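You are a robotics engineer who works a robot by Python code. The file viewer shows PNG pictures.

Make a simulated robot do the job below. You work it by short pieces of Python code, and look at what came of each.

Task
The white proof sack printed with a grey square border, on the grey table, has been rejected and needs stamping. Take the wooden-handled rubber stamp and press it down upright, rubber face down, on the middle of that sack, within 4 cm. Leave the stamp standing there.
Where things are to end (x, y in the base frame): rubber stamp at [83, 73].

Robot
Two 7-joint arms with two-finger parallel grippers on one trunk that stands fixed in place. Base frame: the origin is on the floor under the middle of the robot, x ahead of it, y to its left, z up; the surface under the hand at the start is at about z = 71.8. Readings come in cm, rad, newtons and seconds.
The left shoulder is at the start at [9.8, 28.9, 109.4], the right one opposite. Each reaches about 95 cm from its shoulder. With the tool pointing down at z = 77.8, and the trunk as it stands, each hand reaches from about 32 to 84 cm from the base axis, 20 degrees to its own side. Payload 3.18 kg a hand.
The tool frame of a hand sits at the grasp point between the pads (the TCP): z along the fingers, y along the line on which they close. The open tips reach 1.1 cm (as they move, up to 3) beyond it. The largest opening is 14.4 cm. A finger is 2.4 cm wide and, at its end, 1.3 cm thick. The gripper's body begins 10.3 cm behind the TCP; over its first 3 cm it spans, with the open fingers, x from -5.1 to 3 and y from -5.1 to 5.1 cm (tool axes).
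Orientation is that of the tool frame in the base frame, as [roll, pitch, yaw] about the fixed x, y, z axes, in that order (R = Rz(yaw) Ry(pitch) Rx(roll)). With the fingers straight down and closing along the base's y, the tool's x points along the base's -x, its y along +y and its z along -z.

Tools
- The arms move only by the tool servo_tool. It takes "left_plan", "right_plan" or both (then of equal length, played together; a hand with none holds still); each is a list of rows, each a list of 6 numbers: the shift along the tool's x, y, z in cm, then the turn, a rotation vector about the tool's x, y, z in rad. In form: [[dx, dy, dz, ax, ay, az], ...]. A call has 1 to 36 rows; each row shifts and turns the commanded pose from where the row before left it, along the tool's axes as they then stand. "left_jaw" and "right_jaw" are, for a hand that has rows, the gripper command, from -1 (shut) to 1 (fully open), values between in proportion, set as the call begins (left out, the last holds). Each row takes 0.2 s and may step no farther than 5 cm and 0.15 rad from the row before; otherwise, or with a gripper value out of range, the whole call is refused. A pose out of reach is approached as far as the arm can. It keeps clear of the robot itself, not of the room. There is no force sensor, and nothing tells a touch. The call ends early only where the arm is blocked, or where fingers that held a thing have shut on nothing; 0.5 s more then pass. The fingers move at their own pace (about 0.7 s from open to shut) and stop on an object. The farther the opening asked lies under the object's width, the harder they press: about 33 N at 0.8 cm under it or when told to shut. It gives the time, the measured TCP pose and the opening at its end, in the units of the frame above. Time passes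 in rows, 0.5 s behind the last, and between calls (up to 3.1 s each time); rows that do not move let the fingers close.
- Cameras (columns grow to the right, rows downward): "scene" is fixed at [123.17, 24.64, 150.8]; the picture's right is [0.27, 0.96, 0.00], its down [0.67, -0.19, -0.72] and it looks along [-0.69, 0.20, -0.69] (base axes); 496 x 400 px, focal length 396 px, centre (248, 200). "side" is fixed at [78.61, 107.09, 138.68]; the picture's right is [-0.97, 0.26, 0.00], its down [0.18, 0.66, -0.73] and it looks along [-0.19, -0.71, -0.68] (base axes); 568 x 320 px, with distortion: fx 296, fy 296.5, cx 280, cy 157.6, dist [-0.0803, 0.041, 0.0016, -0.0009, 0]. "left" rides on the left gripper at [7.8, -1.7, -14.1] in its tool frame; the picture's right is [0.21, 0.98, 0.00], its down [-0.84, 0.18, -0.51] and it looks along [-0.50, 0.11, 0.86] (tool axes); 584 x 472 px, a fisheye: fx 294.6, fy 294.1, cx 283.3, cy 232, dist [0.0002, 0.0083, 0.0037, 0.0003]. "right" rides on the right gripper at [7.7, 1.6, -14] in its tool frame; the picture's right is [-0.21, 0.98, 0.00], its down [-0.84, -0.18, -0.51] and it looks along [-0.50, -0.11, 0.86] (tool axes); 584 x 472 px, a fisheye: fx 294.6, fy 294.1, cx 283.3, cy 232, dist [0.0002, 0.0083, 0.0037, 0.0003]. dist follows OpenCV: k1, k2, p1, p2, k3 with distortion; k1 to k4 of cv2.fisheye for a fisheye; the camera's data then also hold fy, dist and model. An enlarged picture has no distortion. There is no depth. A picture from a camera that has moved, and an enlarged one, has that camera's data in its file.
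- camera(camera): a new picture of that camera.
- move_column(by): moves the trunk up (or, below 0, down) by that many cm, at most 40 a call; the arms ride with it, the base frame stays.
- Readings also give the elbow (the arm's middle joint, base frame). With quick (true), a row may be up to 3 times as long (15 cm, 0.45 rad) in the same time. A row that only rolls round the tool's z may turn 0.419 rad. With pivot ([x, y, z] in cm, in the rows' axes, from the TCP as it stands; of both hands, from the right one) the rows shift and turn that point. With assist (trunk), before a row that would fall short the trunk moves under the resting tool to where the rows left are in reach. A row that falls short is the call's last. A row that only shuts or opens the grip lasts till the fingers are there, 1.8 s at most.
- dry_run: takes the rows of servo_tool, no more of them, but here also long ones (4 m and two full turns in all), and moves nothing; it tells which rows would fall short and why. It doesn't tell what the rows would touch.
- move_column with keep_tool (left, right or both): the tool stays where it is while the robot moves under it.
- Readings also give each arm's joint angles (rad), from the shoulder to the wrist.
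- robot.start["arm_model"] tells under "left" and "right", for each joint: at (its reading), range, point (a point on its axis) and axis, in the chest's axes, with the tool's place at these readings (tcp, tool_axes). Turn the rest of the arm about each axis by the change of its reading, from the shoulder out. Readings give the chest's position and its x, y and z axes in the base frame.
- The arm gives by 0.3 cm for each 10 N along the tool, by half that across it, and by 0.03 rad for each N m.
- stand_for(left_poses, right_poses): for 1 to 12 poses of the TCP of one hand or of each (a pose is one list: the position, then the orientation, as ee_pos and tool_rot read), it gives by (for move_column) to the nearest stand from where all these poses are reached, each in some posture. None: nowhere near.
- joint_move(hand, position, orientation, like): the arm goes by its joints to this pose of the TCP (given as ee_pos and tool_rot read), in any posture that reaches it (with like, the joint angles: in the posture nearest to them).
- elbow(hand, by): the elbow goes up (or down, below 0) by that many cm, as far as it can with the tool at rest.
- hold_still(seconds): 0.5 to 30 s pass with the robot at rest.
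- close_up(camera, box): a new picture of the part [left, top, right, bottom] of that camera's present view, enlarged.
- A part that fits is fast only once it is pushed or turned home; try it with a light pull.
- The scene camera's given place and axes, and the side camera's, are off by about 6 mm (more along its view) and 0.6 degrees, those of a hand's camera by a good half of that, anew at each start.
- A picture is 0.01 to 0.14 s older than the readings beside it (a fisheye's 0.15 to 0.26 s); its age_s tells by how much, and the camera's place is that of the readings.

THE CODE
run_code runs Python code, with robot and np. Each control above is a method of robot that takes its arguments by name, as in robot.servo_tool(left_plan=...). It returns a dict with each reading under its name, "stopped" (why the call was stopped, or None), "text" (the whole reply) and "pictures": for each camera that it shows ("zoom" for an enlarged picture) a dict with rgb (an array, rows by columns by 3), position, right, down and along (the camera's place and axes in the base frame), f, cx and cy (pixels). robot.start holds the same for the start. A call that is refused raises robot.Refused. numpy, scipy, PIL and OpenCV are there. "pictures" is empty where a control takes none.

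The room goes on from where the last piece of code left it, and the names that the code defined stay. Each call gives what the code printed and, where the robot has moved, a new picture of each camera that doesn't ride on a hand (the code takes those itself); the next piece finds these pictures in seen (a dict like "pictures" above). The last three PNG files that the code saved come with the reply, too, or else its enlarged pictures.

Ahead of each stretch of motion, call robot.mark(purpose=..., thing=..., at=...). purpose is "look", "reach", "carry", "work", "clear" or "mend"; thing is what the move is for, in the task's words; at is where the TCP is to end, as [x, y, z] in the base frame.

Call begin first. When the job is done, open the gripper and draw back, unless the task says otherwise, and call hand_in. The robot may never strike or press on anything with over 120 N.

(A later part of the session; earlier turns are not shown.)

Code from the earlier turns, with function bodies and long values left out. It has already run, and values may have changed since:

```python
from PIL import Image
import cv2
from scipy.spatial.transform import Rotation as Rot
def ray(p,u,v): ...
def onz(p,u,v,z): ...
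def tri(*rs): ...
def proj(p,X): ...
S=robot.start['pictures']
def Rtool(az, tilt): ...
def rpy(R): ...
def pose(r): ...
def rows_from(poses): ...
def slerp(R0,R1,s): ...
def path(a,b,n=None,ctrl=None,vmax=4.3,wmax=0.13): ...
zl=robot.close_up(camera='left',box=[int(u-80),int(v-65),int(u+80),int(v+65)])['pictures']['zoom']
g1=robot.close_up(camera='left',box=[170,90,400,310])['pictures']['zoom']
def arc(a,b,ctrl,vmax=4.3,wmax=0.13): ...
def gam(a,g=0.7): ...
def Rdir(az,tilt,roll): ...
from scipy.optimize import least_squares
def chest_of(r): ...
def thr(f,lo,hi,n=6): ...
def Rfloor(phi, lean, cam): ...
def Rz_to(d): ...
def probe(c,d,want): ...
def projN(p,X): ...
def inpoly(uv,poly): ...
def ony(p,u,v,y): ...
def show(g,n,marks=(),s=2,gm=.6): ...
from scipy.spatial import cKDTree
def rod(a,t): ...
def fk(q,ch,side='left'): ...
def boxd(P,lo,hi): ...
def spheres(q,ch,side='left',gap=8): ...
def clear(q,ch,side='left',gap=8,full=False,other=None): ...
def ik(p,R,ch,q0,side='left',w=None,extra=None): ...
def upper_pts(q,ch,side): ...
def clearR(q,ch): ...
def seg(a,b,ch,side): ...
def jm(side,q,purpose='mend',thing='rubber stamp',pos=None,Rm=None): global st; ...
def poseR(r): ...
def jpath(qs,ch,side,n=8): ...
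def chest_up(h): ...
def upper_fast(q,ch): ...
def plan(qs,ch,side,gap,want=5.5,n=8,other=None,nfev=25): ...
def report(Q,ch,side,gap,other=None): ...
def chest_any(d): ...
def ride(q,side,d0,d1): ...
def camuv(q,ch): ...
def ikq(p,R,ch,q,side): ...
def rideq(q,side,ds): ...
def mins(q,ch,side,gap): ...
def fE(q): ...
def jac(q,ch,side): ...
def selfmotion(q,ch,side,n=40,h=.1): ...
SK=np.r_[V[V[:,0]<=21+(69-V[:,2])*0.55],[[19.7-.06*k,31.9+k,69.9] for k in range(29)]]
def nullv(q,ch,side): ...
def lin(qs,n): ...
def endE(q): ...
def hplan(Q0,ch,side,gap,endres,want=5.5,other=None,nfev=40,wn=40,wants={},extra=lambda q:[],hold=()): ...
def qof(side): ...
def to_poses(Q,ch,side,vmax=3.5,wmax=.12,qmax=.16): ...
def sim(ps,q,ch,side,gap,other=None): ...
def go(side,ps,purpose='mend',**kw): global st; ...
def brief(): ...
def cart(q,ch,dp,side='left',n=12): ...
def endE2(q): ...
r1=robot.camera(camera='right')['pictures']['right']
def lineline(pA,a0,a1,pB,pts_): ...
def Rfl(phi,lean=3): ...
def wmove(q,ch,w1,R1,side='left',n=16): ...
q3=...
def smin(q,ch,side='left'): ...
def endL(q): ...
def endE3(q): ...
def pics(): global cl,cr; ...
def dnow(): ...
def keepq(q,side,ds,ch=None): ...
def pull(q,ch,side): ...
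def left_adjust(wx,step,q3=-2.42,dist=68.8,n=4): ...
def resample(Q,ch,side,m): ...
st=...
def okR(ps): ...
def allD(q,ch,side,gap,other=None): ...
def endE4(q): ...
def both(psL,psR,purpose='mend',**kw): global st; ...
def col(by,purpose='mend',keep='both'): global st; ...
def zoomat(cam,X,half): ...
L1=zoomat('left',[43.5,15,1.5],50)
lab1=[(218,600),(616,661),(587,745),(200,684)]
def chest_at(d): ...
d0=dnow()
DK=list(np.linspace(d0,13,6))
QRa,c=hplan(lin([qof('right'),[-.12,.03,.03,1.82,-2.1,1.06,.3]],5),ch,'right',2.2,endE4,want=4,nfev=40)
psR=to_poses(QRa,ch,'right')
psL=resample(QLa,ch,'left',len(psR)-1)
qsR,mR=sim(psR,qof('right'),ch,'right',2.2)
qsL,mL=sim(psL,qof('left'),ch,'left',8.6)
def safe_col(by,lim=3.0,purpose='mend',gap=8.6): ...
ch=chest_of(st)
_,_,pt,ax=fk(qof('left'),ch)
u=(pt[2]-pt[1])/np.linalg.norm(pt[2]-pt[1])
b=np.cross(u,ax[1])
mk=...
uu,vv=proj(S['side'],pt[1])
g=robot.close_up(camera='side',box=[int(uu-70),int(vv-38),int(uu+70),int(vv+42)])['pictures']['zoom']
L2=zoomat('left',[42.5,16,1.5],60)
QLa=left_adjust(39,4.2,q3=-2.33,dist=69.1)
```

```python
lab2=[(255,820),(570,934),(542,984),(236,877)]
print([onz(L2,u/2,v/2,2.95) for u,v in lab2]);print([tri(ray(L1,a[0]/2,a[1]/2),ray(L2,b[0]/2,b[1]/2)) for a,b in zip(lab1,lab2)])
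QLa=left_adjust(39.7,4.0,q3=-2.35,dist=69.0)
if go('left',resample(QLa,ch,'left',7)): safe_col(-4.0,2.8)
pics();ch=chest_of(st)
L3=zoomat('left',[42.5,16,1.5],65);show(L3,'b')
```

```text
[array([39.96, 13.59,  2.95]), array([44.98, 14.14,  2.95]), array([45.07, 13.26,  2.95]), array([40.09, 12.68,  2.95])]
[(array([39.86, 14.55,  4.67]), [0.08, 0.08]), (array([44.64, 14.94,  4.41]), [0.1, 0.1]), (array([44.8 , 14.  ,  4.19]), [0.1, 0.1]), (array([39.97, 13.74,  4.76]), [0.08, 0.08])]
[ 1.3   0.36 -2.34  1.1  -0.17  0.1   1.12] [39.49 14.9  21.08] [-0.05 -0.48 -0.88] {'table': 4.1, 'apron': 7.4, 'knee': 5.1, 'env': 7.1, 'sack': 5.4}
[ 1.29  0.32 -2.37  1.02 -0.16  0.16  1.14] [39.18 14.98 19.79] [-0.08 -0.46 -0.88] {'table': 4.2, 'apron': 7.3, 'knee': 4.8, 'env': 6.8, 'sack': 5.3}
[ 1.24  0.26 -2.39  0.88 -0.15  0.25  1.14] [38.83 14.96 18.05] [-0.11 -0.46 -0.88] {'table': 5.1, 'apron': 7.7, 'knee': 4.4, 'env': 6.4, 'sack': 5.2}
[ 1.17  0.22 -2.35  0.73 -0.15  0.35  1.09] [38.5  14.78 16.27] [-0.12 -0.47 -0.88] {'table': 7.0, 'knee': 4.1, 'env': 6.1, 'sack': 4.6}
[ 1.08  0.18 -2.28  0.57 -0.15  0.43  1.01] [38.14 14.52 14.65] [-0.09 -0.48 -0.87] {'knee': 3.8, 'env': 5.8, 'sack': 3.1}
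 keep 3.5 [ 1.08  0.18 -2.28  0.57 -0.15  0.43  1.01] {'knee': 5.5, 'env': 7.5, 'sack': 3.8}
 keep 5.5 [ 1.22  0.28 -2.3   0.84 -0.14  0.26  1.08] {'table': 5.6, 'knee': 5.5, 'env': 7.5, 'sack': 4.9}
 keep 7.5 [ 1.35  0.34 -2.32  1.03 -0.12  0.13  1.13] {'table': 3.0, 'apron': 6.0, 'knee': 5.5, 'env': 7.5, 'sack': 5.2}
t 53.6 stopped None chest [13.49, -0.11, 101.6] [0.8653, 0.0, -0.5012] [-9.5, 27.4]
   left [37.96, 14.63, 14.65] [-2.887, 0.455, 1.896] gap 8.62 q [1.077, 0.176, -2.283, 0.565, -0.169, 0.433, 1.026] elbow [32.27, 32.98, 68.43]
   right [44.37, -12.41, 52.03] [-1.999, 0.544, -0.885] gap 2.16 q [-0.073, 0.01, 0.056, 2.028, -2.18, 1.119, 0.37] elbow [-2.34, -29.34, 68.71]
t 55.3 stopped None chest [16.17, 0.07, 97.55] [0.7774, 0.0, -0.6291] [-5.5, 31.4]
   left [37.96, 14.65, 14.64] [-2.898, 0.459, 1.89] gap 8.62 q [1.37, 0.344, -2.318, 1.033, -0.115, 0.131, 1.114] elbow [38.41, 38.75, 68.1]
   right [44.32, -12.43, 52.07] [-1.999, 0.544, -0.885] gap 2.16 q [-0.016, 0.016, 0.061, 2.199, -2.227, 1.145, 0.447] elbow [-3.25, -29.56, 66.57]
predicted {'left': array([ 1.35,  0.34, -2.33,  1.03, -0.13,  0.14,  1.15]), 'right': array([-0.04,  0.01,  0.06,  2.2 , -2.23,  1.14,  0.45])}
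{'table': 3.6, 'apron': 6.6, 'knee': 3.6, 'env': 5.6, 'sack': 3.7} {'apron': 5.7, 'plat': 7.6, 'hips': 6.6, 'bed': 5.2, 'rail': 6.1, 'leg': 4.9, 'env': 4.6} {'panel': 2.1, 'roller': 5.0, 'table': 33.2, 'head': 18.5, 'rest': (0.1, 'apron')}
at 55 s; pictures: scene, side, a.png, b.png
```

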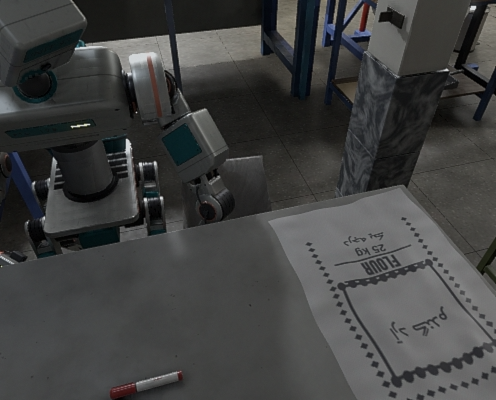

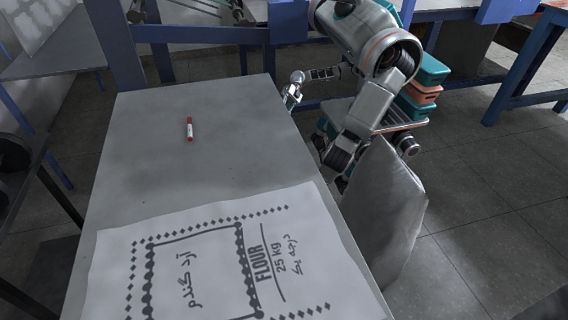

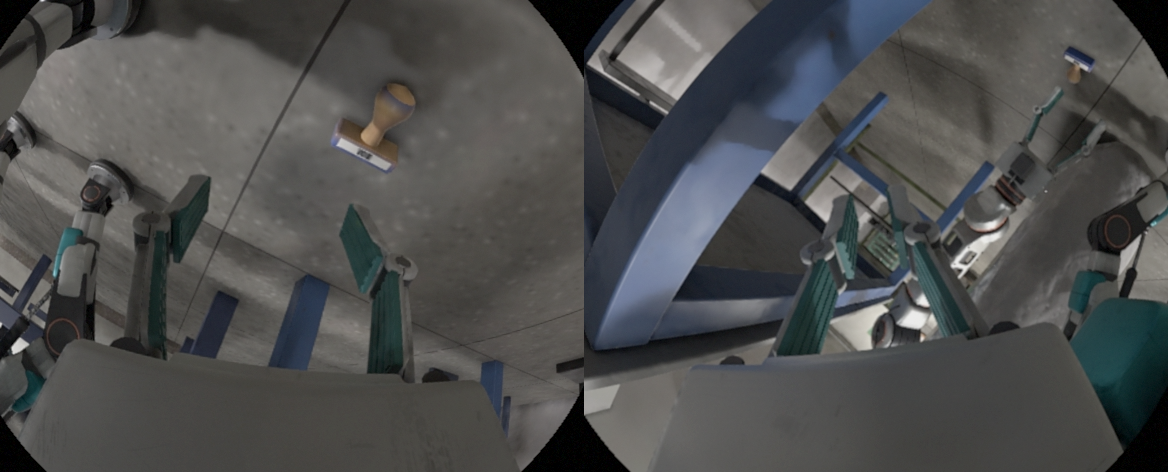

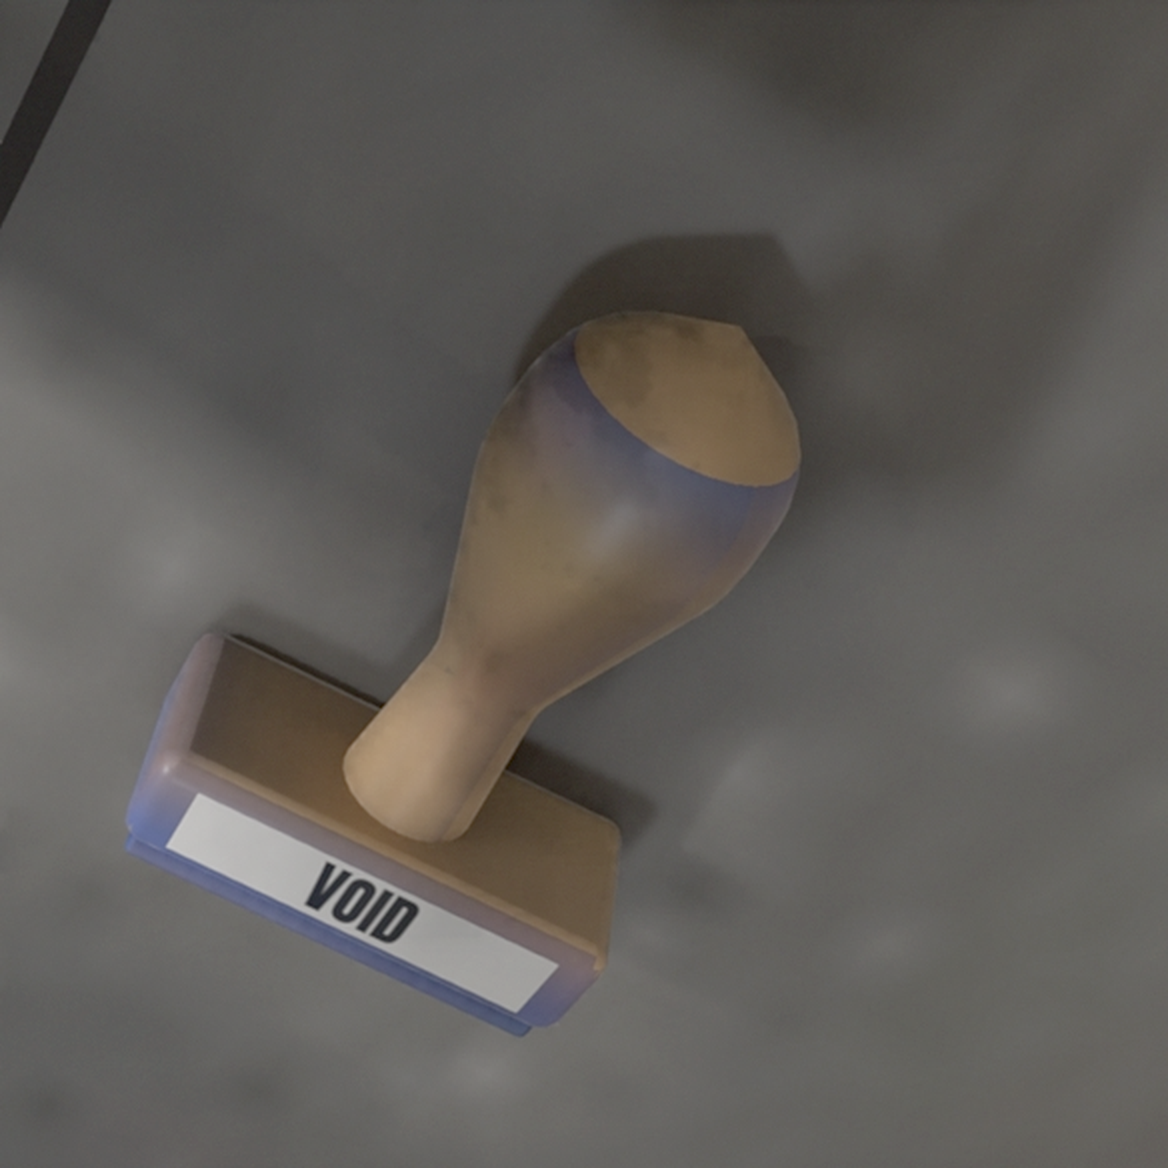

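```python
lab3=[(198,793),(559,965),(519,1012),(165,848)]
def cal(p,x):
    A=np.c_[p['right'],p['down'],p['along']];B=A@Rot.from_rotvec(x[:3]).as_matrix();o=dict(p)
    o.update(right=B[:,0],down=B[:,1],along=B[:,2],position=p['position']+A@x[3:6]);return o
pq3,Rq3=np.array([61.66,23.55,83.25]),Rot.from_euler('xyz',[3.139,.781,2.614]).as_matrix()
def ang(p,X,uv): return (proj(p,X)-np.array(uv))/p['f']*((X-p['position'])@p['along'])
def fB(x):
    r=list(x[:3]/.006)+list(x[3:6]/.3);X=x[6:21].reshape(5,3);Y=x[21:33].reshape(4,3);a,g,zt=x[33:36];E=x[36:].reshape(-1,3)
    r+=list(E.ravel()/.07)
    for k,(p,obs) in enumerate(VIEWS):
        c=cal(p,x)
        for Xi,uv in zip(X,obs): r+=list(ang(c,Xi+E[k],np.array(uv)/2-.25)/.03)
    r+=list((X[:,2]-[2.95,2.95,2.92,2.92,1.7])/.12)
    for k,(p,obs) in enumerate(((zl,[(224,270),(423,181),(325,80),(425,125)]),(g1,[(221,227),(411,163),(314,61),(412,102)]))):
        c=cal(p,x)
        for Yi,uv in zip(Y,obs): r+=list(ang(c,Yi+1.5*E[-1-k],uv)/.06)
    r+=list((Y[2:,2]-71.85)/.1)+[(a-1.15)/.1,(g-4.05)/.2,(zt-2.9)/.12]
    c=cal(q3,x)
    for t,uv in (([a,-g,zt],(331,420)),([-a,-g,zt],(321,560)),([a,g,zt],(848,521)),([-a,g,zt],(803,650))): r+=list(ang(c,pq3+Rq3@t,np.array(uv)/2-.25)/.05)
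    return np.array(r)
VIEWS=[(L1,lab1),(L2,lab2+[(641,345)]),(L3,lab3+[(740,326)])]
def bundle():
    x0=np.r_[np.zeros(6),40,13.7,2.95,45,14.2,2.95,45.1,13.3,2.95,40.1,12.8,2.95,41.8,20.2,1.7,67.4,17.6,73,65,23.7,73,63.2,21.8,71.8,65,23.7,71.8,1.15,4.05,2.9,np.zeros(3*(len(VIEWS)+2))]
    s=least_squares(fB,x0);print('cost',s.cost,'rot deg',np.degrees(s.x[:3]),'t',s.x[3:6],'tips',s.x[33:36]);print(s.x[6:33].reshape(-1,3));print(s.x[36:].reshape(-1,3));return s.x
xb=bundle();c3=cal(L3,xb)
print('rubber top edge',onz(c3,126/2,847/2,2.8),onz(c3,524/2,1037/2,2.8),onz(cal(L1,xb),161/2,716/2,2.8),onz(cal(L1,xb),598/2,784/2,2.8))
print('block top face floor edge',onz(c3,222/2,634/2,.2),onz(c3,612/2,822/2,.2),'upper edge',onz(c3,190/2,752/2,2.7),onz(c3,597/2,950/2,2.7))
print('ends',onz(cal(L1,xb),157/2,670/2,2.6),onz(cal(L1,xb),663/2,660/2,2.75))
```

```text
Traceback (most recent call last):
  File "code67", line 26, in <module>
    xb=bundle();c3=cal(L3,xb)
  File "code67", line 25, in bundle
    s=least_squares(fB,x0);print('cost',s.cost,'rot deg',np.degrees(s.x[:3]),'t',s.x[3:6],'tips',s.x[33:36]);print(s.x[6:33].reshape(-1,3));print(s.x[36:].reshape(-1,3));return s.x
  File "code67", line 19, in fB
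    c=cal(q3,x)
  File "code67", line 4, in cal
    A=np.c_[p['right'],p['down'],p['along']];B=A@Rot.from_rotvec(x[:3]).as_matrix();o=dict(p)
            ~^^^^^^^^^
TypeError: 'float' object is not subscriptable
at 55 s; pictures: none, as the robot has not moved
```

```python
FT=robot.close_up(camera='left',box=[165,160,385,300])['pictures']['zoom'];pq3,Rq3=pose(st)
show(FT,'a',[pq3+Rq3@[dx,sy*4.4,2.9] for dx in (-1.15,1.15) for sy in (-1,1)])
```

```text
at 55 s; pictures: a.png
```

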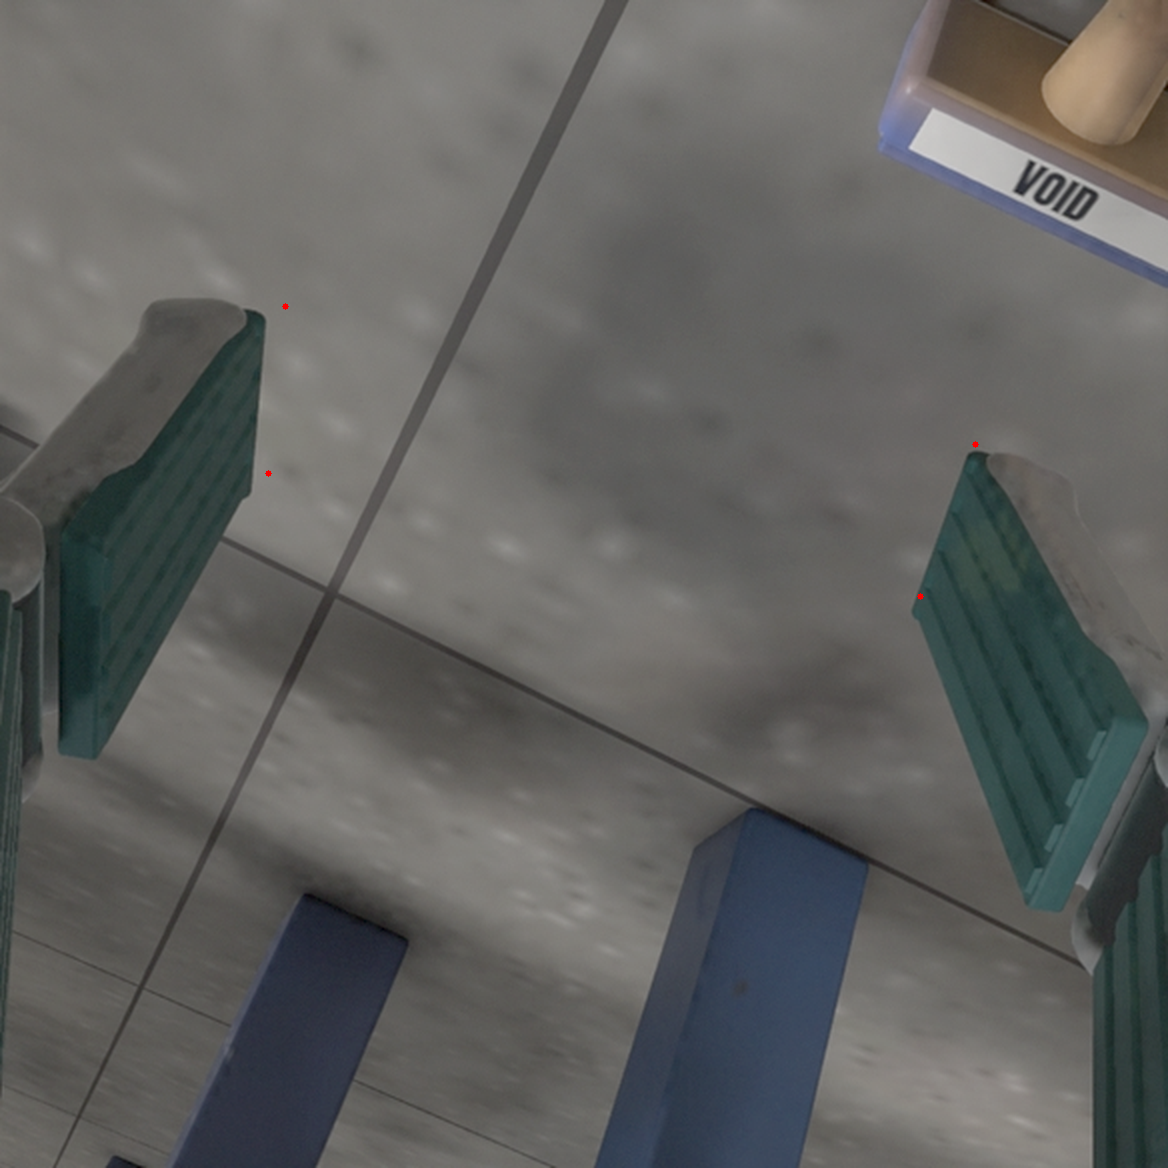

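```python
def fB(x):
    r=list(x[:3]/.006)+list(x[3:6]/.3);X=x[6:21].reshape(5,3);Y=x[21:33].reshape(4,3);a,g,zt=x[33:36];E=x[36:].reshape(-1,3)
    r+=list(E.ravel()/.07)
    for k,(p,obs) in enumerate(VIEWS):
        c=cal(p,x)
        for Xi,uv in zip(X,obs): r+=list(ang(c,Xi+E[k],np.array(uv)/2-.25)/.03)
    r+=list((X[:,2]-[2.95,2.95,2.92,2.92,1.7])/.12)
    for k,(p,obs) in enumerate(((zl,[(224,270),(423,181),(325,80),(425,125)]),(g1,[(221,227),(411,163),(314,61),(412,102)]))):
        c=cal(p,x)
        for Yi,uv in zip(Y,obs): r+=list(ang(c,Yi+1.5*E[-1-k],uv)/.06)
    r+=list((Y[2:,2]-71.85)/.1)+[(a-1.2)/.1,(g-4.4)/.15,(zt-2.85)/.12]
    c=cal(FT,x)
    for t,uv in (([a,-g,zt],(266,313)),([-a,-g,zt],(252,492)),([a,g,zt],(968,452)),([-a,g,zt],(912,611))): r+=list(ang(c,pq3+Rq3@t,np.array(uv)/2-.25)/.05)
    return np.array(r)
xb=bundle();c3=cal(L3,xb)
print('rubber top edge',onz(c3,126/2,847/2,2.8),onz(c3,524/2,1037/2,2.8),onz(cal(L1,xb),161/2,716/2,2.8),onz(cal(L1,xb),598/2,784/2,2.8))
print('block top face floor edge',onz(c3,222/2,634/2,.2),onz(c3,612/2,822/2,.2),'upper edge',onz(c3,190/2,752/2,2.7),onz(c3,597/2,950/2,2.7))
print('ends',onz(cal(L1,xb),157/2,670/2,2.6),onz(cal(L1,xb),663/2,660/2,2.75))
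```

```text
cost 4.919970431508529 rot deg [-0.11 -0.03  0.08] t [ 0.17 -0.18  0.22] tips [1.2  4.39 2.84]
[[40.14 13.79  2.97]
 [45.08 14.31  2.94]
 [45.21 13.4   2.88]
 [40.25 12.89  2.98]
 [41.9  20.42  1.68]
 [67.25 17.93 73.16]
 [63.94 24.31 73.9 ]
 [62.88 22.2  71.85]
 [64.59 23.99 71.85]]
[[ 0.06  0.06 -0.02]
 [-0.06 -0.1   0.04]
 [-0.    0.04 -0.02]
 [ 0.   -0.02  0.01]
 [-0.    0.02 -0.01]]
rubber top edge [39.88 12.52  2.8 ] [45.55 13.13  2.8 ] [39.97 12.45  2.8 ] [45.65 13.07  2.8 ]
block top face floor edge [39.73 14.08  0.2 ] [45.32 14.7   0.2 ] upper edge [39.82 14.07  2.7 ] [45.38 14.64  2.7 ]
ends [39.75 12.83  2.6 ] [45.72 14.44  2.75]
at 55 s; pictures: none, as the robot has not moved
```

```python
Rz6=Rot.from_euler('z',6,degrees=True).as_matrix();hdir=Rz6[:,1];FACE=np.array([42.76,12.8,0])
def Rfl(phi,lean=2,yaw=6): return Rot.from_euler('z',yaw,degrees=True).as_matrix()@Rfloor(phi,lean,1)
PHI=np.radians(27);RG=Rfl(27,1.5)
Ctip=FACE+hdir*(0.38+1.2*np.cos(PHI))+[0,0,0.4+1.2*np.sin(PHI)];PG=Ctip-2.95*RG[:,2];print('TCP',PG)
ch=chest_of(st);d0=dnow();print(ch[0],chest_any(d0)[0],np.arcsin(ch[1][0,2]))
def chest_at(d):
    pit=0.3955+0.038*d; sh=np.array([12.9+0.645*d,0.05,104.4-1.083*d]);R=rod(np.array([0,1.,0]),pit)
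    return sh-2*R[:,0],R
print(chest_at(3.5)[0],chest_at(7.5)[0])
def line(a,b,q,ch,n=8):
    out=[]
    for s in np.linspace(0,1,n+1)[1:]: q=ikq(a[0]+s*(b[0]-a[0]),slerp(a[1],b[1],s),ch,q,'left');out.append(q)
    return out
def trial(x,dend=12,verbose=False):
    R=Rfl(*x[:3]);sh=fk(qof('left'),ch)[2][1];w=np.r_[x[3:5],sh[2]-np.sqrt(69.0**2-((x[3:5]-sh[:2])**2).sum())];P1=(w+25.1*R[:,2],R)
    A=line(fk(qof('left'),ch)[:2],P1,qof('left'),ch);seq=[(q,ch) for q in A[1::2]];q=A[-1]
    for d in np.linspace(d0,dend,5)[1:]: q=ikq(*P1,chest_at(d),q,'left');seq.append((q,chest_at(d)))
    seq+=[(k,chest_at(dend)) for k in line(P1,(PG,RG),q,chest_at(dend))[1::2]]
    if verbose:
        for q,c in seq: print(q,fk(q,c)[0],mins(q,c,'left',8.6))
        return P1
    r=[]
    for q,c in seq: D=allD(q,c,'left',8.6);r+=[max(0,4.5-D[k].min())**1.5 for k in('table','sack','apron')]+[20*max(0,-2.48-q[2])]
    return np.r_[r,(x-[27,1.5,6,40.4,26.8])*[.08,.1,.06,.3,.3]]
x0=np.array([27,1.5,6,40.4,26.8]);trial(x0,verbose=True)
s=least_squares(trial,x0,diff_step=1e-2,max_nfev=15);print(s.x);P1=trial(s.x,verbose=True)
```

```text
TCP [42.4  15.57  3.57]
[16.17  0.07 97.55] [15.94  0.08 97.45] 0.6803948505377122
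[ 13.43   0.05 101.62] [16.18  0.05 97.54]
[ 1.32  0.33 -2.26  0.95 -0.15  0.13  1.05] [39.   14.96 13.18] {'table': 4.9, 'apron': 7.9, 'knee': 4.7, 'env': 6.7, 'sack': 3.9}
[ 1.26  0.31 -2.19  0.85 -0.19  0.15  0.98] [40.06 15.15 11.72] {'table': 6.6, 'knee': 5.7, 'env': 7.7, 'sack': 3.1}
[ 1.19  0.27 -2.1   0.73 -0.24  0.18  0.88] [41.12 15.34 10.26] {'knee': 6.5, 'sack': 2.0}
[ 1.12  0.22 -1.98  0.56 -0.28  0.24  0.74] [42.17 15.53  8.8 ] {'knee': 6.7, 'env': 6.9, 'sack': 0.1}
[ 1.2   0.29 -2.02  0.73 -0.27  0.14  0.82] [42.17 15.53  8.8 ] {'knee': 6.9, 'sack': 1.3}
[ 1.28  0.34 -2.06  0.86 -0.26  0.05  0.87] [42.17 15.53  8.8 ] {'table': 7.8, 'knee': 6.9, 'sack': 1.9}
[ 1.36  0.38 -2.09  0.97 -0.23 -0.02  0.9 ] [42.17 15.53  8.8 ] {'table': 6.7, 'knee': 6.9, 'sack': 2.2}
[ 1.43  0.41 -2.12  1.07 -0.21 -0.08  0.92] [42.17 15.53  8.8 ] {'table': 5.7, 'apron': 7.0, 'knee': 6.9, 'sack': 2.5}
[ 1.39  0.38 -2.08  0.98 -0.24 -0.03  0.9 ] [42.23 15.54  7.49] {'table': 7.0, 'apron': 8.0, 'knee': 7.0, 'sack': 2.2}
[ 1.34  0.35 -2.03  0.88 -0.28  0.03  0.87] [42.29 15.55  6.19] {'knee': 7.0, 'sack': 1.4}
[ 1.3   0.31 -1.98  0.77 -0.31  0.1   0.82] [42.34 15.56  4.88] {'knee': 7.1, 'sack': 0.3}
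[ 1.25  0.26 -1.91  0.63 -0.34  0.18  0.76] [42.4  15.57  3.57] {'knee': 7.2, 'env': 7.5, 'sack': -1.2}
[ 54.49 -29.38   2.13  44.73  24.05]
[ 1.34  0.34 -2.24  0.97 -0.16  0.32  1.03] [38.04 11.92 16.05] {'table': 4.3, 'apron': 7.3, 'knee': 3.7, 'env': 5.7, 'sack': 4.8}
[ 1.31  0.31 -2.17  0.88 -0.18  0.51  0.95] [38.14  9.07 17.46] {'table': 5.0, 'apron': 8.0, 'knee': 3.9, 'env': 5.9, 'sack': 5.1}
[ 1.27  0.25 -2.13  0.76 -0.2   0.73  0.87] [38.24  6.22 18.87] {'table': 6.0, 'knee': 4.0, 'env': 6.0, 'sack': 4.5}
[ 1.22  0.16 -2.11  0.56 -0.22  0.98  0.78] [38.34  3.36 20.28] {'table': 7.4, 'knee': 4.2, 'env': 6.2, 'sack': 3.4}
[ 1.3   0.23 -2.1   0.73 -0.21  0.87  0.81] [38.34  3.36 20.28] {'table': 5.9, 'knee': 4.2, 'env': 6.2, 'sack': 4.1}
[ 1.37  0.29 -2.1   0.87 -0.2   0.79  0.84] [38.34  3.36 20.28] {'table': 4.8, 'apron': 6.9, 'knee': 4.2, 'env': 6.2, 'sack': 4.6}
[ 1.43  0.34 -2.09  0.98 -0.19  0.72  0.87] [38.34  3.36 20.28] {'table': 4.0, 'apron': 5.8, 'knee': 4.2, 'env': 6.2, 'sack': 5.0}
[ 1.49  0.38 -2.09  1.07 -0.19  0.65  0.89] [38.34  3.36 20.28] {'table': 3.4, 'apron': 4.8, 'knee': 4.2, 'env': 6.2, 'sack': 5.1}
[ 1.47  0.38 -2.1   1.03 -0.2   0.51  0.88] [39.35  6.42 16.1 ] {'table': 4.1, 'apron': 5.4, 'knee': 5.1, 'env': 7.0, 'sack': 4.7}
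[ 1.43  0.36 -2.09  0.96 -0.21  0.37  0.86] [40.37  9.47 11.93] {'table': 5.5, 'apron': 6.5, 'knee': 6.0, 'env': 8.0, 'sack': 4.0}
[ 1.36  0.33 -2.05  0.84 -0.22  0.25  0.81] [41.38 12.52  7.75] {'table': 7.7, 'knee': 7.0, 'sack': 2.5}
[ 1.26  0.25 -1.94  0.63 -0.25  0.18  0.7 ] [42.4  15.57  3.57] {'knee': 7.2, 'env': 7.5, 'sack': -0.9}
at 55 s; pictures: none, as the robot has not moved
```

```python
crop=gam(r1['rgb'][185:340,200:455],.9);im=np.array(Image.fromarray(crop).resize((255*5,155*5),Image.BICUBIC));im=np.clip((im.astype(float)-60)*2,0,255).astype(np.uint8)
for z in (44,50,56,62):
    for y in (32,35,40,45,50):
        W=SK[(SK[:,2]==z)&(SK[:,1]==y)];u,v=proj(r1,W[W[:,0].argmax()]);cv2.circle(im,(int((u-199.5)*5),int((v-184.5)*5)),3,(255,0,0),-1)
Image.fromarray(im).save('a.png')
g=zoomat('right',[30,35,55],75);show(g,'b',[W[W[:,0].argmax()] for W in [SK[(SK[:,2]==z)&(SK[:,1]==y)] for z in (44,50,56,62) for y in (32,35,40,45,50)]]);gR=g
```

```text
at 55 s; pictures: a.png, b.png
```

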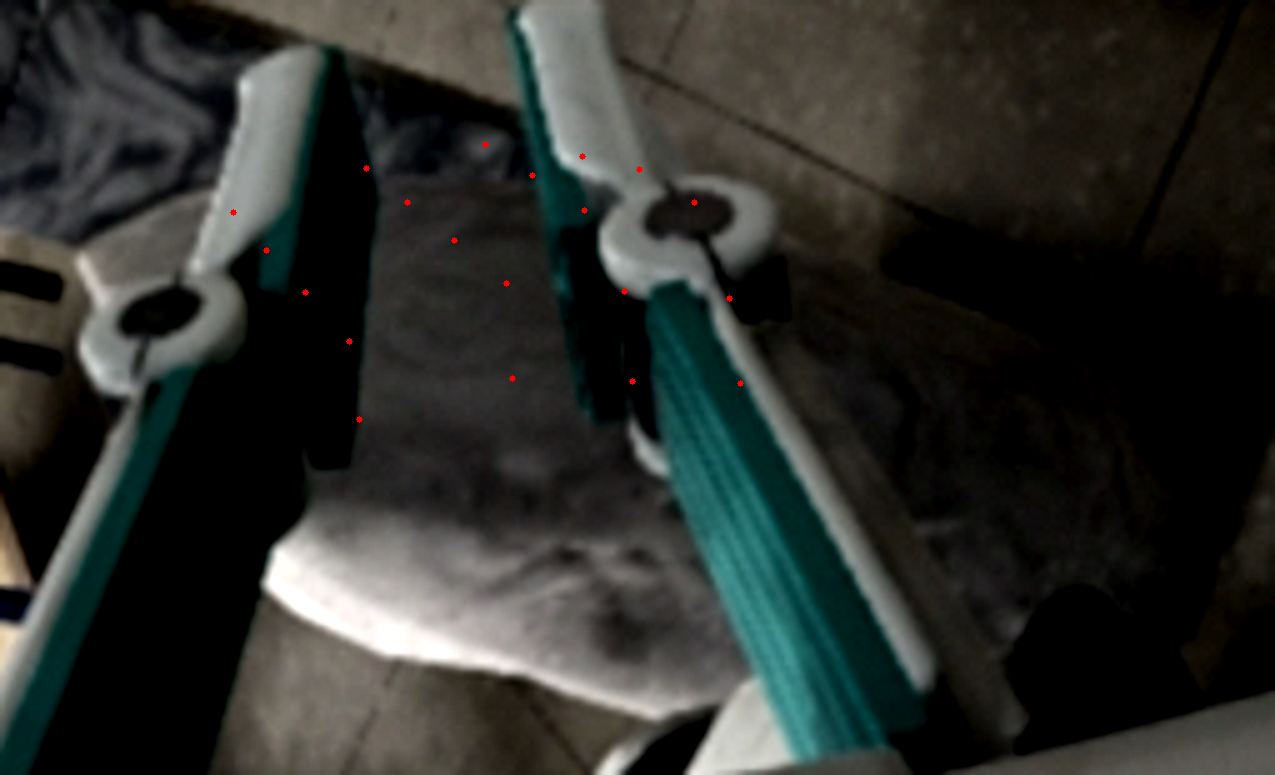

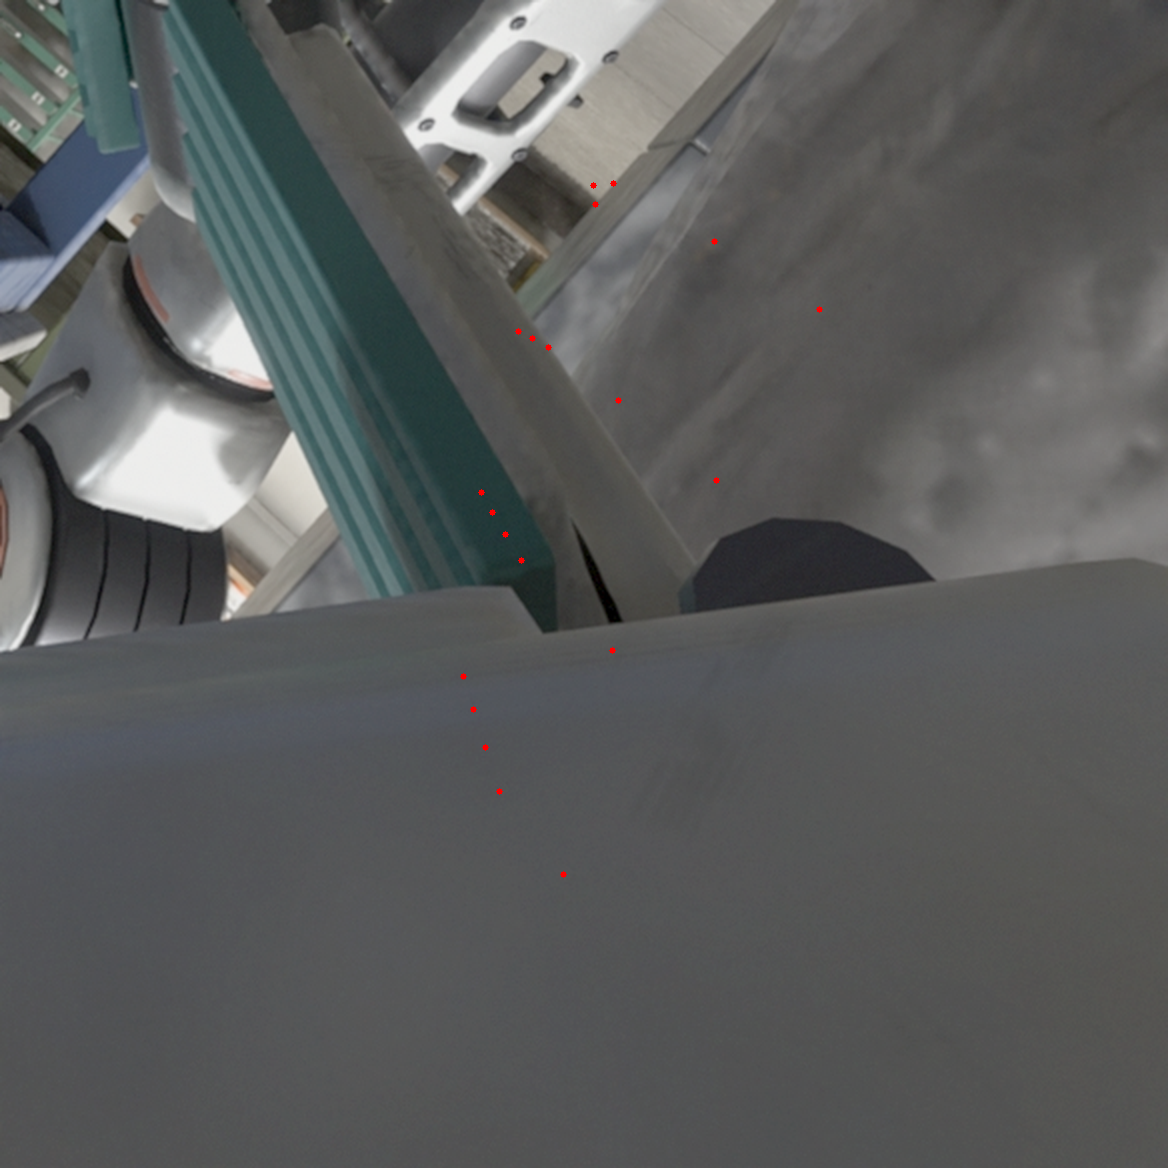

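```python
uv=projN(gR,SK)*2;keep=inpoly(uv,[(1500,-1200),(780,-12),(700,128),(630,238),(555,363),(0,1290),(0,9000),(9000,9000),(9000,-1200)])|(SK[:,2]<36)
SK=SK[keep];KT=cKDTree(SK);print(keep.mean())
QLa=left_adjust(41,4.8,q3=-2.35,dist=68.8)
q=keepq(QLa[-1],'left',list(np.linspace(7.5,12.3,6)))[-1];cE=chest_at(12.3)
PRE=(PG+[0,0,3.3],RG)
for k in line(fk(q,cE)[:2],PRE,q,cE)[1::2]: print(k,fk(k,cE)[2][3],mins(k,cE,'left',8.6))
for i,qq in selfmotion(k,cE,'left',8,.12)[::2]:
    if qq[2]<=k[2]+.01:
        e=line(PRE,(PG,RG),qq,cE)[-1];print(i,qq,fk(qq,cE)[2][3],mins(qq,cE,'left',8.6),'->',e,mins(e,cE,'left',8.6))
```

```text
0.9904947260500113
[ 1.37  0.34 -2.32  1.03 -0.12  0.13  1.11] [37.94 14.77 14.64] [-0.09 -0.48 -0.87] {'table': 3.6, 'apron': 6.6, 'knee': 3.6, 'env': 5.6, 'sack': 3.7}
[ 1.36  0.31 -2.33  0.96 -0.09  0.18  1.13] [38.2  14.54 13.77] [-0.11 -0.48 -0.87] {'table': 3.9, 'apron': 6.9, 'knee': 4.0, 'env': 6.0, 'sack': 4.0}
[ 1.34  0.27 -2.35  0.86 -0.09  0.28  1.13] [38.28 14.19 13.06] [-0.13 -0.49 -0.86] {'table': 4.3, 'apron': 7.2, 'knee': 4.1, 'env': 6.1, 'sack': 4.3}
[ 1.29  0.23 -2.32  0.74 -0.09  0.38  1.09] [38.57 13.7  12.19] [-0.14 -0.52 -0.84] {'table': 5.7, 'knee': 4.4, 'env': 6.4, 'sack': 4.7}
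[ 1.22  0.2  -2.25  0.61 -0.09  0.46  0.99] [39.08 13.07 11.15] [-0.11 -0.55 -0.83] {'table': 7.9, 'knee': 5.0, 'env': 6.9, 'sack': 2.8}
 keep 7.5 [ 1.22  0.2  -2.25  0.61 -0.09  0.46  0.99] {'table': 7.9, 'knee': 5.0, 'env': 6.9, 'sack': 2.8}
 keep 9.9 [ 1.39  0.31 -2.24  0.9  -0.07  0.27  1.05] {'table': 4.7, 'apron': 6.9, 'knee': 5.0, 'env': 6.9, 'sack': 4.4}
 keep 12.3 [ 1.53  0.39 -2.26  1.11 -0.05  0.14  1.09] {'table': 2.8, 'apron': 4.3, 'knee': 5.0, 'env': 6.9, 'sack': 4.9}
[ 1.51  0.39 -2.23  1.09 -0.08  0.09  1.04] [40.06 40.45 62.24] {'table': 3.6, 'apron': 4.9, 'knee': 5.7, 'env': 7.7, 'sack': 4.8}
[ 1.47  0.39 -2.19  1.05 -0.12  0.05  0.99] [39.23 40.28 61.64] {'table': 4.7, 'apron': 5.8, 'knee': 6.5, 'sack': 4.3}
[ 1.43  0.38 -2.14  1.01 -0.17  0.01  0.93] [38.2  40.08 60.95] {'table': 5.9, 'apron': 6.8, 'knee': 7.1, 'sack': 3.7}
[ 1.39  0.38 -2.07  0.96 -0.23 -0.02  0.87] [36.94 39.82 60.16] {'table': 7.4, 'knee': 7.2, 'sack': 2.4}
-2 [ 1.38  0.38 -2.06  0.96 -0.06 -0.02  0.7 ] [36.88 39.85 60.14] {'table': 7.4, 'knee': 7.2, 'sack': 2.3} -> [ 1.29  0.27 -1.99  0.68 -0.12  0.15  0.62] {'knee': 7.2, 'sack': -0.3}
0 [ 1.39  0.38 -2.07  0.96 -0.23 -0.02  0.87] [36.94 39.82 60.16] {'table': 7.4, 'knee': 7.2, 'sack': 2.4} -> [ 1.27  0.27 -1.93  0.68 -0.31  0.16  0.76] {'knee': 7.2, 'sack': -0.7}
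2 [ 1.39  0.38 -2.07  0.96 -0.4  -0.02  1.04] [37.   39.79 60.18] {'table': 7.3, 'knee': 7.2, 'sack': 2.4} -> [ 1.25  0.28 -1.87  0.68 -0.5   0.16  0.89] {'knee': 7.2, 'sack': -1.2}
4 [ 1.39  0.38 -2.08  0.96 -0.56 -0.02  1.22] [37.07 39.75 60.2 ] {'table': 7.3, 'apron': 7.9, 'knee': 7.2, 'sack': 2.5} -> [ 1.23  0.28 -1.81  0.67 -0.68  0.18  1.01] {'knee': 7.2, 'sack': -1.7}
6 [ 1.39  0.37 -2.09  0.96 -0.73 -0.02  1.39] [37.15 39.7  60.23] {'table': 7.2, 'apron': 7.8, 'knee': 7.2, 'sack': 2.6} -> [ 1.21  0.29 -1.74  0.67 -0.86  0.19  1.12] {'knee': 7.2, 'env': 7.9, 'sack': -2.3}
8 [ 1.4   0.37 -2.1   0.96 -0.89 -0.03  1.57] [37.27 39.64 60.27] {'table': 7.0, 'apron': 7.7, 'knee': 7.2, 'sack': 2.6} -> [ 1.19  0.29 -1.66  0.67 -1.03  0.22  1.2 ] {'knee': 7.1, 'env': 7.8, 'sack': -2.9}
at 55 s; pictures: none, as the robot has not moved
```

```python
wG=PG-25.1*RG[:,2];print('wrist',wG,fk(q,cE)[2][5])
for phi,lean,dw in ((38,1.5,[0,0,1.2]),(38,-3,[1.5,0,1.2]),(36,-3,[1.5,2,1.5])):
    R=Rfl(phi,lean);PRE=(wG+dw+25.1*R[:,2],R);k=line(fk(q,cE)[:2],PRE,q,cE)[-1];print(phi,lean,PRE[0])
    for i,qq in selfmotion(k,cE,'left',12,.12)[::3]:
        if qq[2]<=k[2]+.01:
            e=line(PRE,(PG,RG),qq,cE)[-1];m1=mins(qq,cE,'left',8.6);m2=mins(e,cE,'left',8.6);print(' ',i,qq,fk(qq,cE)[2][3],m1.get('table'),m1.get('sack'),'->',e,m2.get('table'),m2.get('sack'))
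def endG(q):
    p,R,pt,_=fk(q,cE);return np.r_[10*(p-PG),200*Rot.from_matrix(R.T@RG).as_rotvec()]
def lowtip(q):
    p,R,_,_=fk(q,cE);return [5*max(0,PG[2]+0.6*np.linalg.norm((p-PG)[:2]*[3,.7])-p[2])]
Q,c=hplan(np.r_[[q],line(fk(q,cE)[:2],(PG,RG),q,cE,10)],cE,'left',8.6,endG,want=4,nfev=60,extra=lambda q:lowtip(q)+[3*max(0,3.2-allD(q,cE,'left',8.6)['sack'].min())]);print(c)
for k in Q: f=fk(k,cE);print(k,f[0],f[1][:,2],mins(k,cE,'left',8.6))
```

```text
wrist [40.63 26.84 25.93] [41.78 26.77 31.98]
38 1.5 [42.76 11.52  7.36]
  -12 [ 1.4   0.27 -2.26  0.79  0.8   0.36 -0.18] [37.43 36.25 59.37] 7.0 2.9 -> [ 1.38  0.21 -2.32  0.68  0.85  0.21 -0.08] 7.4 2.1
  -9 [ 1.35  0.3  -2.1   0.79  0.53  0.31 -0.01] [36.17 37.12 58.96] None 1.7 -> [ 1.35  0.23 -2.21  0.68  0.58  0.18  0.1 ] None 1.3
  -6 [ 1.31  0.32 -1.98  0.79  0.26  0.28  0.17] [35.04 37.68 58.59] None 0.5 -> [ 1.32  0.25 -2.11  0.68  0.3   0.16  0.3 ] None 0.6
  -3 [ 1.27  0.34 -1.86  0.79 -0.02  0.27  0.36] [33.97 38.07 58.24] None -0.6 -> [ 1.3   0.26 -2.03  0.68  0.02  0.15  0.51] None -0.0
  0 [ 1.23  0.34 -1.74  0.79 -0.31  0.28  0.54] [32.88 38.31 57.9 ] None -1.8 -> [ 1.27  0.27 -1.95  0.68 -0.27  0.15  0.73] None -0.6
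38 -3 [42.71 11.36  7.38]
  -12 [ 1.46  0.2  -2.48  0.75  0.85  0.45 -0.03] [39.23 34.12 59.95] 5.1 4.4 -> [ 1.39  0.2  -2.37  0.68  0.93  0.22 -0.13] 7.2 2.4
  -9 [ 1.42  0.24 -2.3   0.75  0.58  0.4   0.12] [38.08 35.36 59.53] 6.3 3.6 -> [ 1.35  0.23 -2.23  0.68  0.63  0.18  0.07] None 1.5
  -6 [ 1.38  0.27 -2.15  0.75  0.31  0.36  0.28] [36.94 36.23 59.12] 7.6 2.5 -> [ 1.33  0.25 -2.12  0.68  0.34  0.16  0.28] None 0.7
  -3 [ 1.33  0.3  -2.01  0.75  0.03  0.35  0.45] [35.82 36.85 58.73] None 1.3 -> [ 1.3   0.26 -2.04  0.68  0.05  0.15  0.49] None 0.1
  0 [ 1.29  0.31 -1.87  0.75 -0.26  0.35  0.62] [34.68 37.3  58.33] None 0.1 -> [ 1.28  0.27 -1.95  0.68 -0.24  0.15  0.71] None -0.6
36 -3 [42.61 14.05  7.15]
  -12 [ 1.48  0.24 -2.48  0.78  0.85  0.43 -0.03] [39.51 35.55 60.39] 4.9 4.6 -> [ 1.39  0.2  -2.36  0.68  0.93  0.22 -0.13] 7.2 2.4
  -9 [ 1.43  0.28 -2.31  0.78  0.58  0.37  0.12] [38.33 36.8  60.  ] 6.1 3.7 -> [ 1.35  0.23 -2.23  0.68  0.63  0.18  0.07] None 1.4
  -6 [ 1.39  0.31 -2.16  0.78  0.31  0.34  0.28] [37.19 37.68 59.62] 7.4 2.7 -> [ 1.33  0.25 -2.12  0.68  0.34  0.16  0.28] None 0.7
  -3 [ 1.35  0.34 -2.03  0.78  0.03  0.33  0.46] [36.08 38.32 59.24] None 1.7 -> [ 1.3   0.26 -2.04  0.68  0.05  0.15  0.49] None 0.1
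  0 [ 1.3   0.35 -1.9   0.78 -0.25  0.33  0.64] [34.94 38.78 58.86] None 0.5 -> [ 1.28  0.27 -1.95  0.68 -0.24  0.15  0.7 ] None -0.6
43.603804091708
[ 1.53  0.39 -2.26  1.11 -0.05  0.14  1.08] [39.08 13.05 11.14] [-0.11 -0.55 -0.83] {'table': 2.8, 'apron': 4.3, 'knee': 5.0, 'env': 6.9, 'sack': 4.9}
[ 1.5   0.39 -2.23  1.07 -0.03  0.2   1.07] [38.39 12.42 10.9 ] [-0.12 -0.58 -0.81] {'table': 3.8, 'apron': 5.1, 'knee': 4.4, 'env': 6.4, 'sack': 4.2}
[ 1.49  0.38 -2.21  1.04 -0.02  0.27  1.04] [38.35 11.55 11.23] [-0.13 -0.61 -0.78] {'table': 4.2, 'apron': 5.4, 'knee': 4.4, 'env': 6.4, 'sack': 4.4}
[ 1.48  0.37 -2.2   1.01 -0.01  0.35  1.01] [38.79 10.83 11.69] [-0.14 -0.65 -0.75] {'table': 4.4, 'apron': 5.4, 'knee': 4.9, 'env': 6.9, 'sack': 4.7}
[ 1.48  0.36 -2.19  0.96  0.    0.44  0.98] [39.6  10.43 12.18] [-0.15 -0.68 -0.72] {'table': 4.5, 'apron': 5.5, 'knee': 5.8, 'env': 7.8, 'sack': 4.6}
[ 1.46  0.36 -2.16  0.91  0.02  0.53  0.94] [41.01 10.23 12.56] [-0.13 -0.72 -0.68] {'table': 4.9, 'apron': 5.8, 'knee': 7.3, 'sack': 4.4}
[ 1.45  0.35 -2.12  0.85  0.03  0.59  0.87] [43.09 10.13 12.79] [-0.08 -0.75 -0.66] {'table': 5.4, 'apron': 6.2, 'sack': 4.0}
[ 1.43  0.34 -2.07  0.8   0.04  0.61  0.77] [45.5  10.09 12.71] [-0.03 -0.75 -0.66] {'table': 5.8, 'apron': 6.4, 'sack': 3.8}
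[ 1.42  0.33 -2.05  0.78  0.04  0.54  0.66] [46.52 10.43 11.58] [ 0.   -0.72 -0.69] {'table': 6.0, 'apron': 6.6, 'sack': 3.6}
[ 1.4   0.31 -2.07  0.76  0.02  0.39  0.58] [45.09 11.9   8.65] [ 0.01 -0.63 -0.78] {'table': 7.0, 'apron': 7.3, 'sack': 3.2}
[ 1.33  0.26 -2.09  0.7   0.04  0.13  0.57] [42.5  15.55  3.81] [ 0.05 -0.44 -0.9 ] {'knee': 7.5, 'sack': 1.0}
at 55 s; pictures: none, as the robot has not moved
```

```python
QLa=left_adjust(41,5.2,q3=-2.3,dist=69.0)
for dend in (12.8,):
  q=keepq(QLa[-1],'left',list(np.linspace(7.5,dend,6)))[-1];cE=chest_at(dend)
  qr=keepq(qof('right'),'right',list(np.linspace(7.5,dend,6)))[-1];print('right',qr,mins(qr,cE,'right',2.2),clearR(qr,cE))
  for phi,lean,dw in ((38,-4,[2,0,1.2]),(40,-6,[3,0,1.6]),(36,-4,[2,0,1.4])):
    R=Rfl(phi,lean);PRE=(wG+dw+25.1*R[:,2],R);k=line(fk(q,cE)[:2],PRE,q,cE)[-1];print(phi,lean,PRE[0])
    for i,qq in selfmotion(k,cE,'left',12,.12)[::3]:
        if qq[2]<=k[2]+.01:
            e=line(PRE,(PG,RG),qq,cE)[-1];m1=mins(qq,cE,'left',8.6);m2=mins(e,cE,'left',8.6);print(' ',i,qq,fk(qq,cE)[2][3],m1.get('table'),m1.get('sack'),'->',e,m2.get('table'),m2.get('sack'))
```

```text
[ 1.37  0.34 -2.32  1.03 -0.12  0.13  1.11] [37.94 14.77 14.64] [-0.09 -0.48 -0.87] {'table': 3.6, 'apron': 6.6, 'knee': 3.6, 'env': 5.6, 'sack': 3.7}
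[ 1.35  0.3  -2.34  0.95 -0.09  0.2   1.14] [38.2  14.61 13.69] [-0.11 -0.48 -0.87] {'table': 3.9, 'apron': 6.9, 'knee': 4.0, 'env': 6.0, 'sack': 4.0}
[ 1.33  0.26 -2.35  0.84 -0.09  0.32  1.14] [38.26 14.34 12.98] [-0.14 -0.5  -0.85] {'table': 4.5, 'apron': 7.4, 'knee': 4.1, 'env': 6.1, 'sack': 4.2}
[ 1.28  0.23 -2.31  0.71 -0.09  0.44  1.08] [38.56 13.39 12.39] [-0.15 -0.54 -0.83] {'table': 6.0, 'knee': 4.4, 'env': 6.4, 'sack': 4.6}
[ 1.21  0.19 -2.22  0.58 -0.08  0.53  0.95] [39.07 12.01 11.83] [-0.12 -0.59 -0.8 ] {'knee': 5.0, 'env': 7.0, 'sack': 2.6}
 keep 7.5 [ 1.21  0.19 -2.22  0.58 -0.08  0.53  0.95] {'knee': 5.0, 'env': 7.0, 'sack': 2.6}
 keep 10.1 [ 1.39  0.32 -2.22  0.91 -0.06  0.32  1.01] {'table': 4.9, 'apron': 6.9, 'knee': 5.0, 'env': 7.0, 'sack': 4.4}
 keep 12.7 [ 1.54  0.41 -2.22  1.13 -0.05  0.18  1.05] {'table': 3.0, 'apron': 4.3, 'knee': 5.0, 'env': 7.0, 'sack': 5.1}
right [ 0.05  0.02  0.07  2.41 -2.27  1.18  0.53] {'apron': 5.8, 'plat': 7.6, 'hips': 5.1, 'bed': 5.2, 'rail': 6.1, 'leg': 4.9, 'env': 4.0} {'panel': 0.9, 'roller': 6.7, 'table': 26.8, 'head': 18.3, 'rest': (0.1, 'apron')}
38 -4 [42.87 11.32  7.4 ]
  -12 [ 1.51  0.21 -2.49  0.79  0.87  0.44 -0.03] [40.28 34.47 59.91] 4.2 4.9 -> [ 1.41  0.24 -2.3   0.74  0.97  0.17 -0.22] 7.0 2.5
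  -9 [ 1.47  0.25 -2.32  0.79  0.61  0.38  0.12] [39.09 35.8  59.47] 5.5 4.0 -> [ 1.37  0.27 -2.18  0.74  0.65  0.13  0.02] 8.0 1.6
  -6 [ 1.42  0.29 -2.18  0.79  0.33  0.35  0.29] [37.94 36.73 59.05] 6.7 3.2 -> [ 1.35  0.28 -2.1   0.74  0.36  0.12  0.25] None 1.0
  -3 [ 1.38  0.31 -2.04  0.79  0.05  0.33  0.47] [36.81 37.4  58.64] 8.0 2.1 -> [ 1.33  0.29 -2.03  0.74  0.08  0.11  0.48] None 0.4
  0 [ 1.33  0.33 -1.91  0.79 -0.23  0.33  0.64] [35.66 37.9  58.24] None 0.9 -> [ 1.31  0.3  -1.97  0.74 -0.21  0.11  0.71] None -0.1
40 -6 [43.31 10.58  8.41]
  -12 [ 1.54  0.18 -2.56  0.8   0.88  0.51  0.02] [41.25 33.9  60.44] 3.3 5.6 -> [ 1.41  0.24 -2.31  0.74  1.01  0.18 -0.24] 6.8 2.7
  -9 [ 1.5   0.24 -2.38  0.8   0.61  0.45  0.16] [40.07 35.41 59.97] 4.5 4.6 -> [ 1.38  0.26 -2.18  0.74  0.68  0.14 -0.  ] 7.9 1.6
  -6 [ 1.45  0.28 -2.22  0.8   0.34  0.41  0.32] [38.86 36.51 59.5 ] 5.9 3.8 -> [ 1.35  0.28 -2.1   0.74  0.37  0.12  0.24] None 1.0
  -3 [ 1.41  0.31 -2.08  0.8   0.06  0.39  0.49] [37.66 37.31 59.05] 7.2 3.0 -> [ 1.33  0.29 -2.04  0.74  0.09  0.11  0.47] None 0.5
  0 [ 1.36  0.33 -1.94  0.8  -0.22  0.39  0.65] [36.41 37.89 58.58] None 1.7 -> [ 1.31  0.3  -1.98  0.74 -0.2   0.11  0.7 ] None -0.1
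36 -4 [42.76 12.02  7.07]
  -12 [ 1.51  0.21 -2.49  0.81  0.88  0.39 -0.02] [40.44 34.73 60.06] 4.1 5.0 -> [ 1.41  0.24 -2.29  0.74  0.96  0.17 -0.21] 7.0 2.5
  -9 [ 1.47  0.26 -2.33  0.81  0.62  0.34  0.14] [39.3  36.   59.63] 5.3 4.1 -> [ 1.37  0.27 -2.17  0.74  0.64  0.13  0.02] None 1.5
  -6 [ 1.43  0.29 -2.19  0.81  0.34  0.3   0.32] [38.22 36.89 59.24] 6.5 3.4 -> [ 1.35  0.28 -2.1   0.74  0.35  0.12  0.26] None 0.9
  -3 [ 1.39  0.31 -2.07  0.81  0.06  0.29  0.5 ] [37.18 37.54 58.86] 7.6 2.5 -> [ 1.33  0.29 -2.03  0.74  0.07  0.11  0.49] None 0.4
  0 [ 1.35  0.33 -1.96  0.81 -0.22  0.29  0.69] [36.13 38.03 58.49] None 1.4 -> [ 1.31  0.3  -1.97  0.74 -0.21  0.11  0.71] None -0.1
at 55 s; pictures: none, as the robot has not moved
```

```python
if go('left',resample(QLa,chest_of(st),'left',7)): safe_col(-5.0,2.0)
pics();ch=chest_of(st)
L4=zoomat('left',[42.5,16,1.5],70);show(L4,'b')
```

```text
t 57.2 stopped None chest [16.17, 0.07, 97.55] [0.7773, 0.0, -0.6291] [-5.5, 31.4]
   left [39.01, 11.98, 11.79] [-2.745, 0.524, 2.054] gap 8.62 q [1.208, 0.185, -2.222, 0.565, -0.113, 0.548, 0.974] elbow [34.55, 32.99, 64.19]
   right [44.47, -12.45, 51.9] [-2.001, 0.544, -0.885] gap 2.16 q [-0.016, 0.016, 0.061, 2.199, -2.227, 1.145, 0.447] elbow [-3.25, -29.56, 66.57]
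t 59.0 stopped None chest [18.88, 0.05, 92.69] [0.6527, 0.0, -0.7576] [-0.5, 36.4]
   left [39.02, 11.95, 11.76] [-2.748, 0.527, 2.052] gap 8.62 q [1.515, 0.389, -2.215, 1.077, -0.126, 0.229, 1.105] elbow [39.9, 40.35, 62.5]
   right [44.44, -12.33, 52.19] [-1.999, 0.544, -0.885] gap 2.16 q [0.068, 0.021, 0.068, 2.382, -2.279, 1.18, 0.536] elbow [-3.47, -29.78, 63.33]
predicted {'left': array([ 1.53,  0.4 , -2.23,  1.11, -0.08,  0.2 ,  1.08]), 'right': array([ 0.05,  0.02,  0.07,  2.4 , -2.27,  1.18,  0.52])}
{'table': 3.7, 'apron': 5.2, 'knee': 4.9, 'env': 6.9, 'sack': 4.9} {'apron': 5.7, 'plat': 7.6, 'hips': 4.9, 'bed': 5.2, 'rail': 6.2, 'leg': 4.9, 'env': 3.8} {'panel': 1.0, 'roller': 6.9, 'table': 28.0, 'head': 18.3, 'rest': (0.1, 'apron')}
at 59 s; pictures: scene, side, a.png, b.png
```

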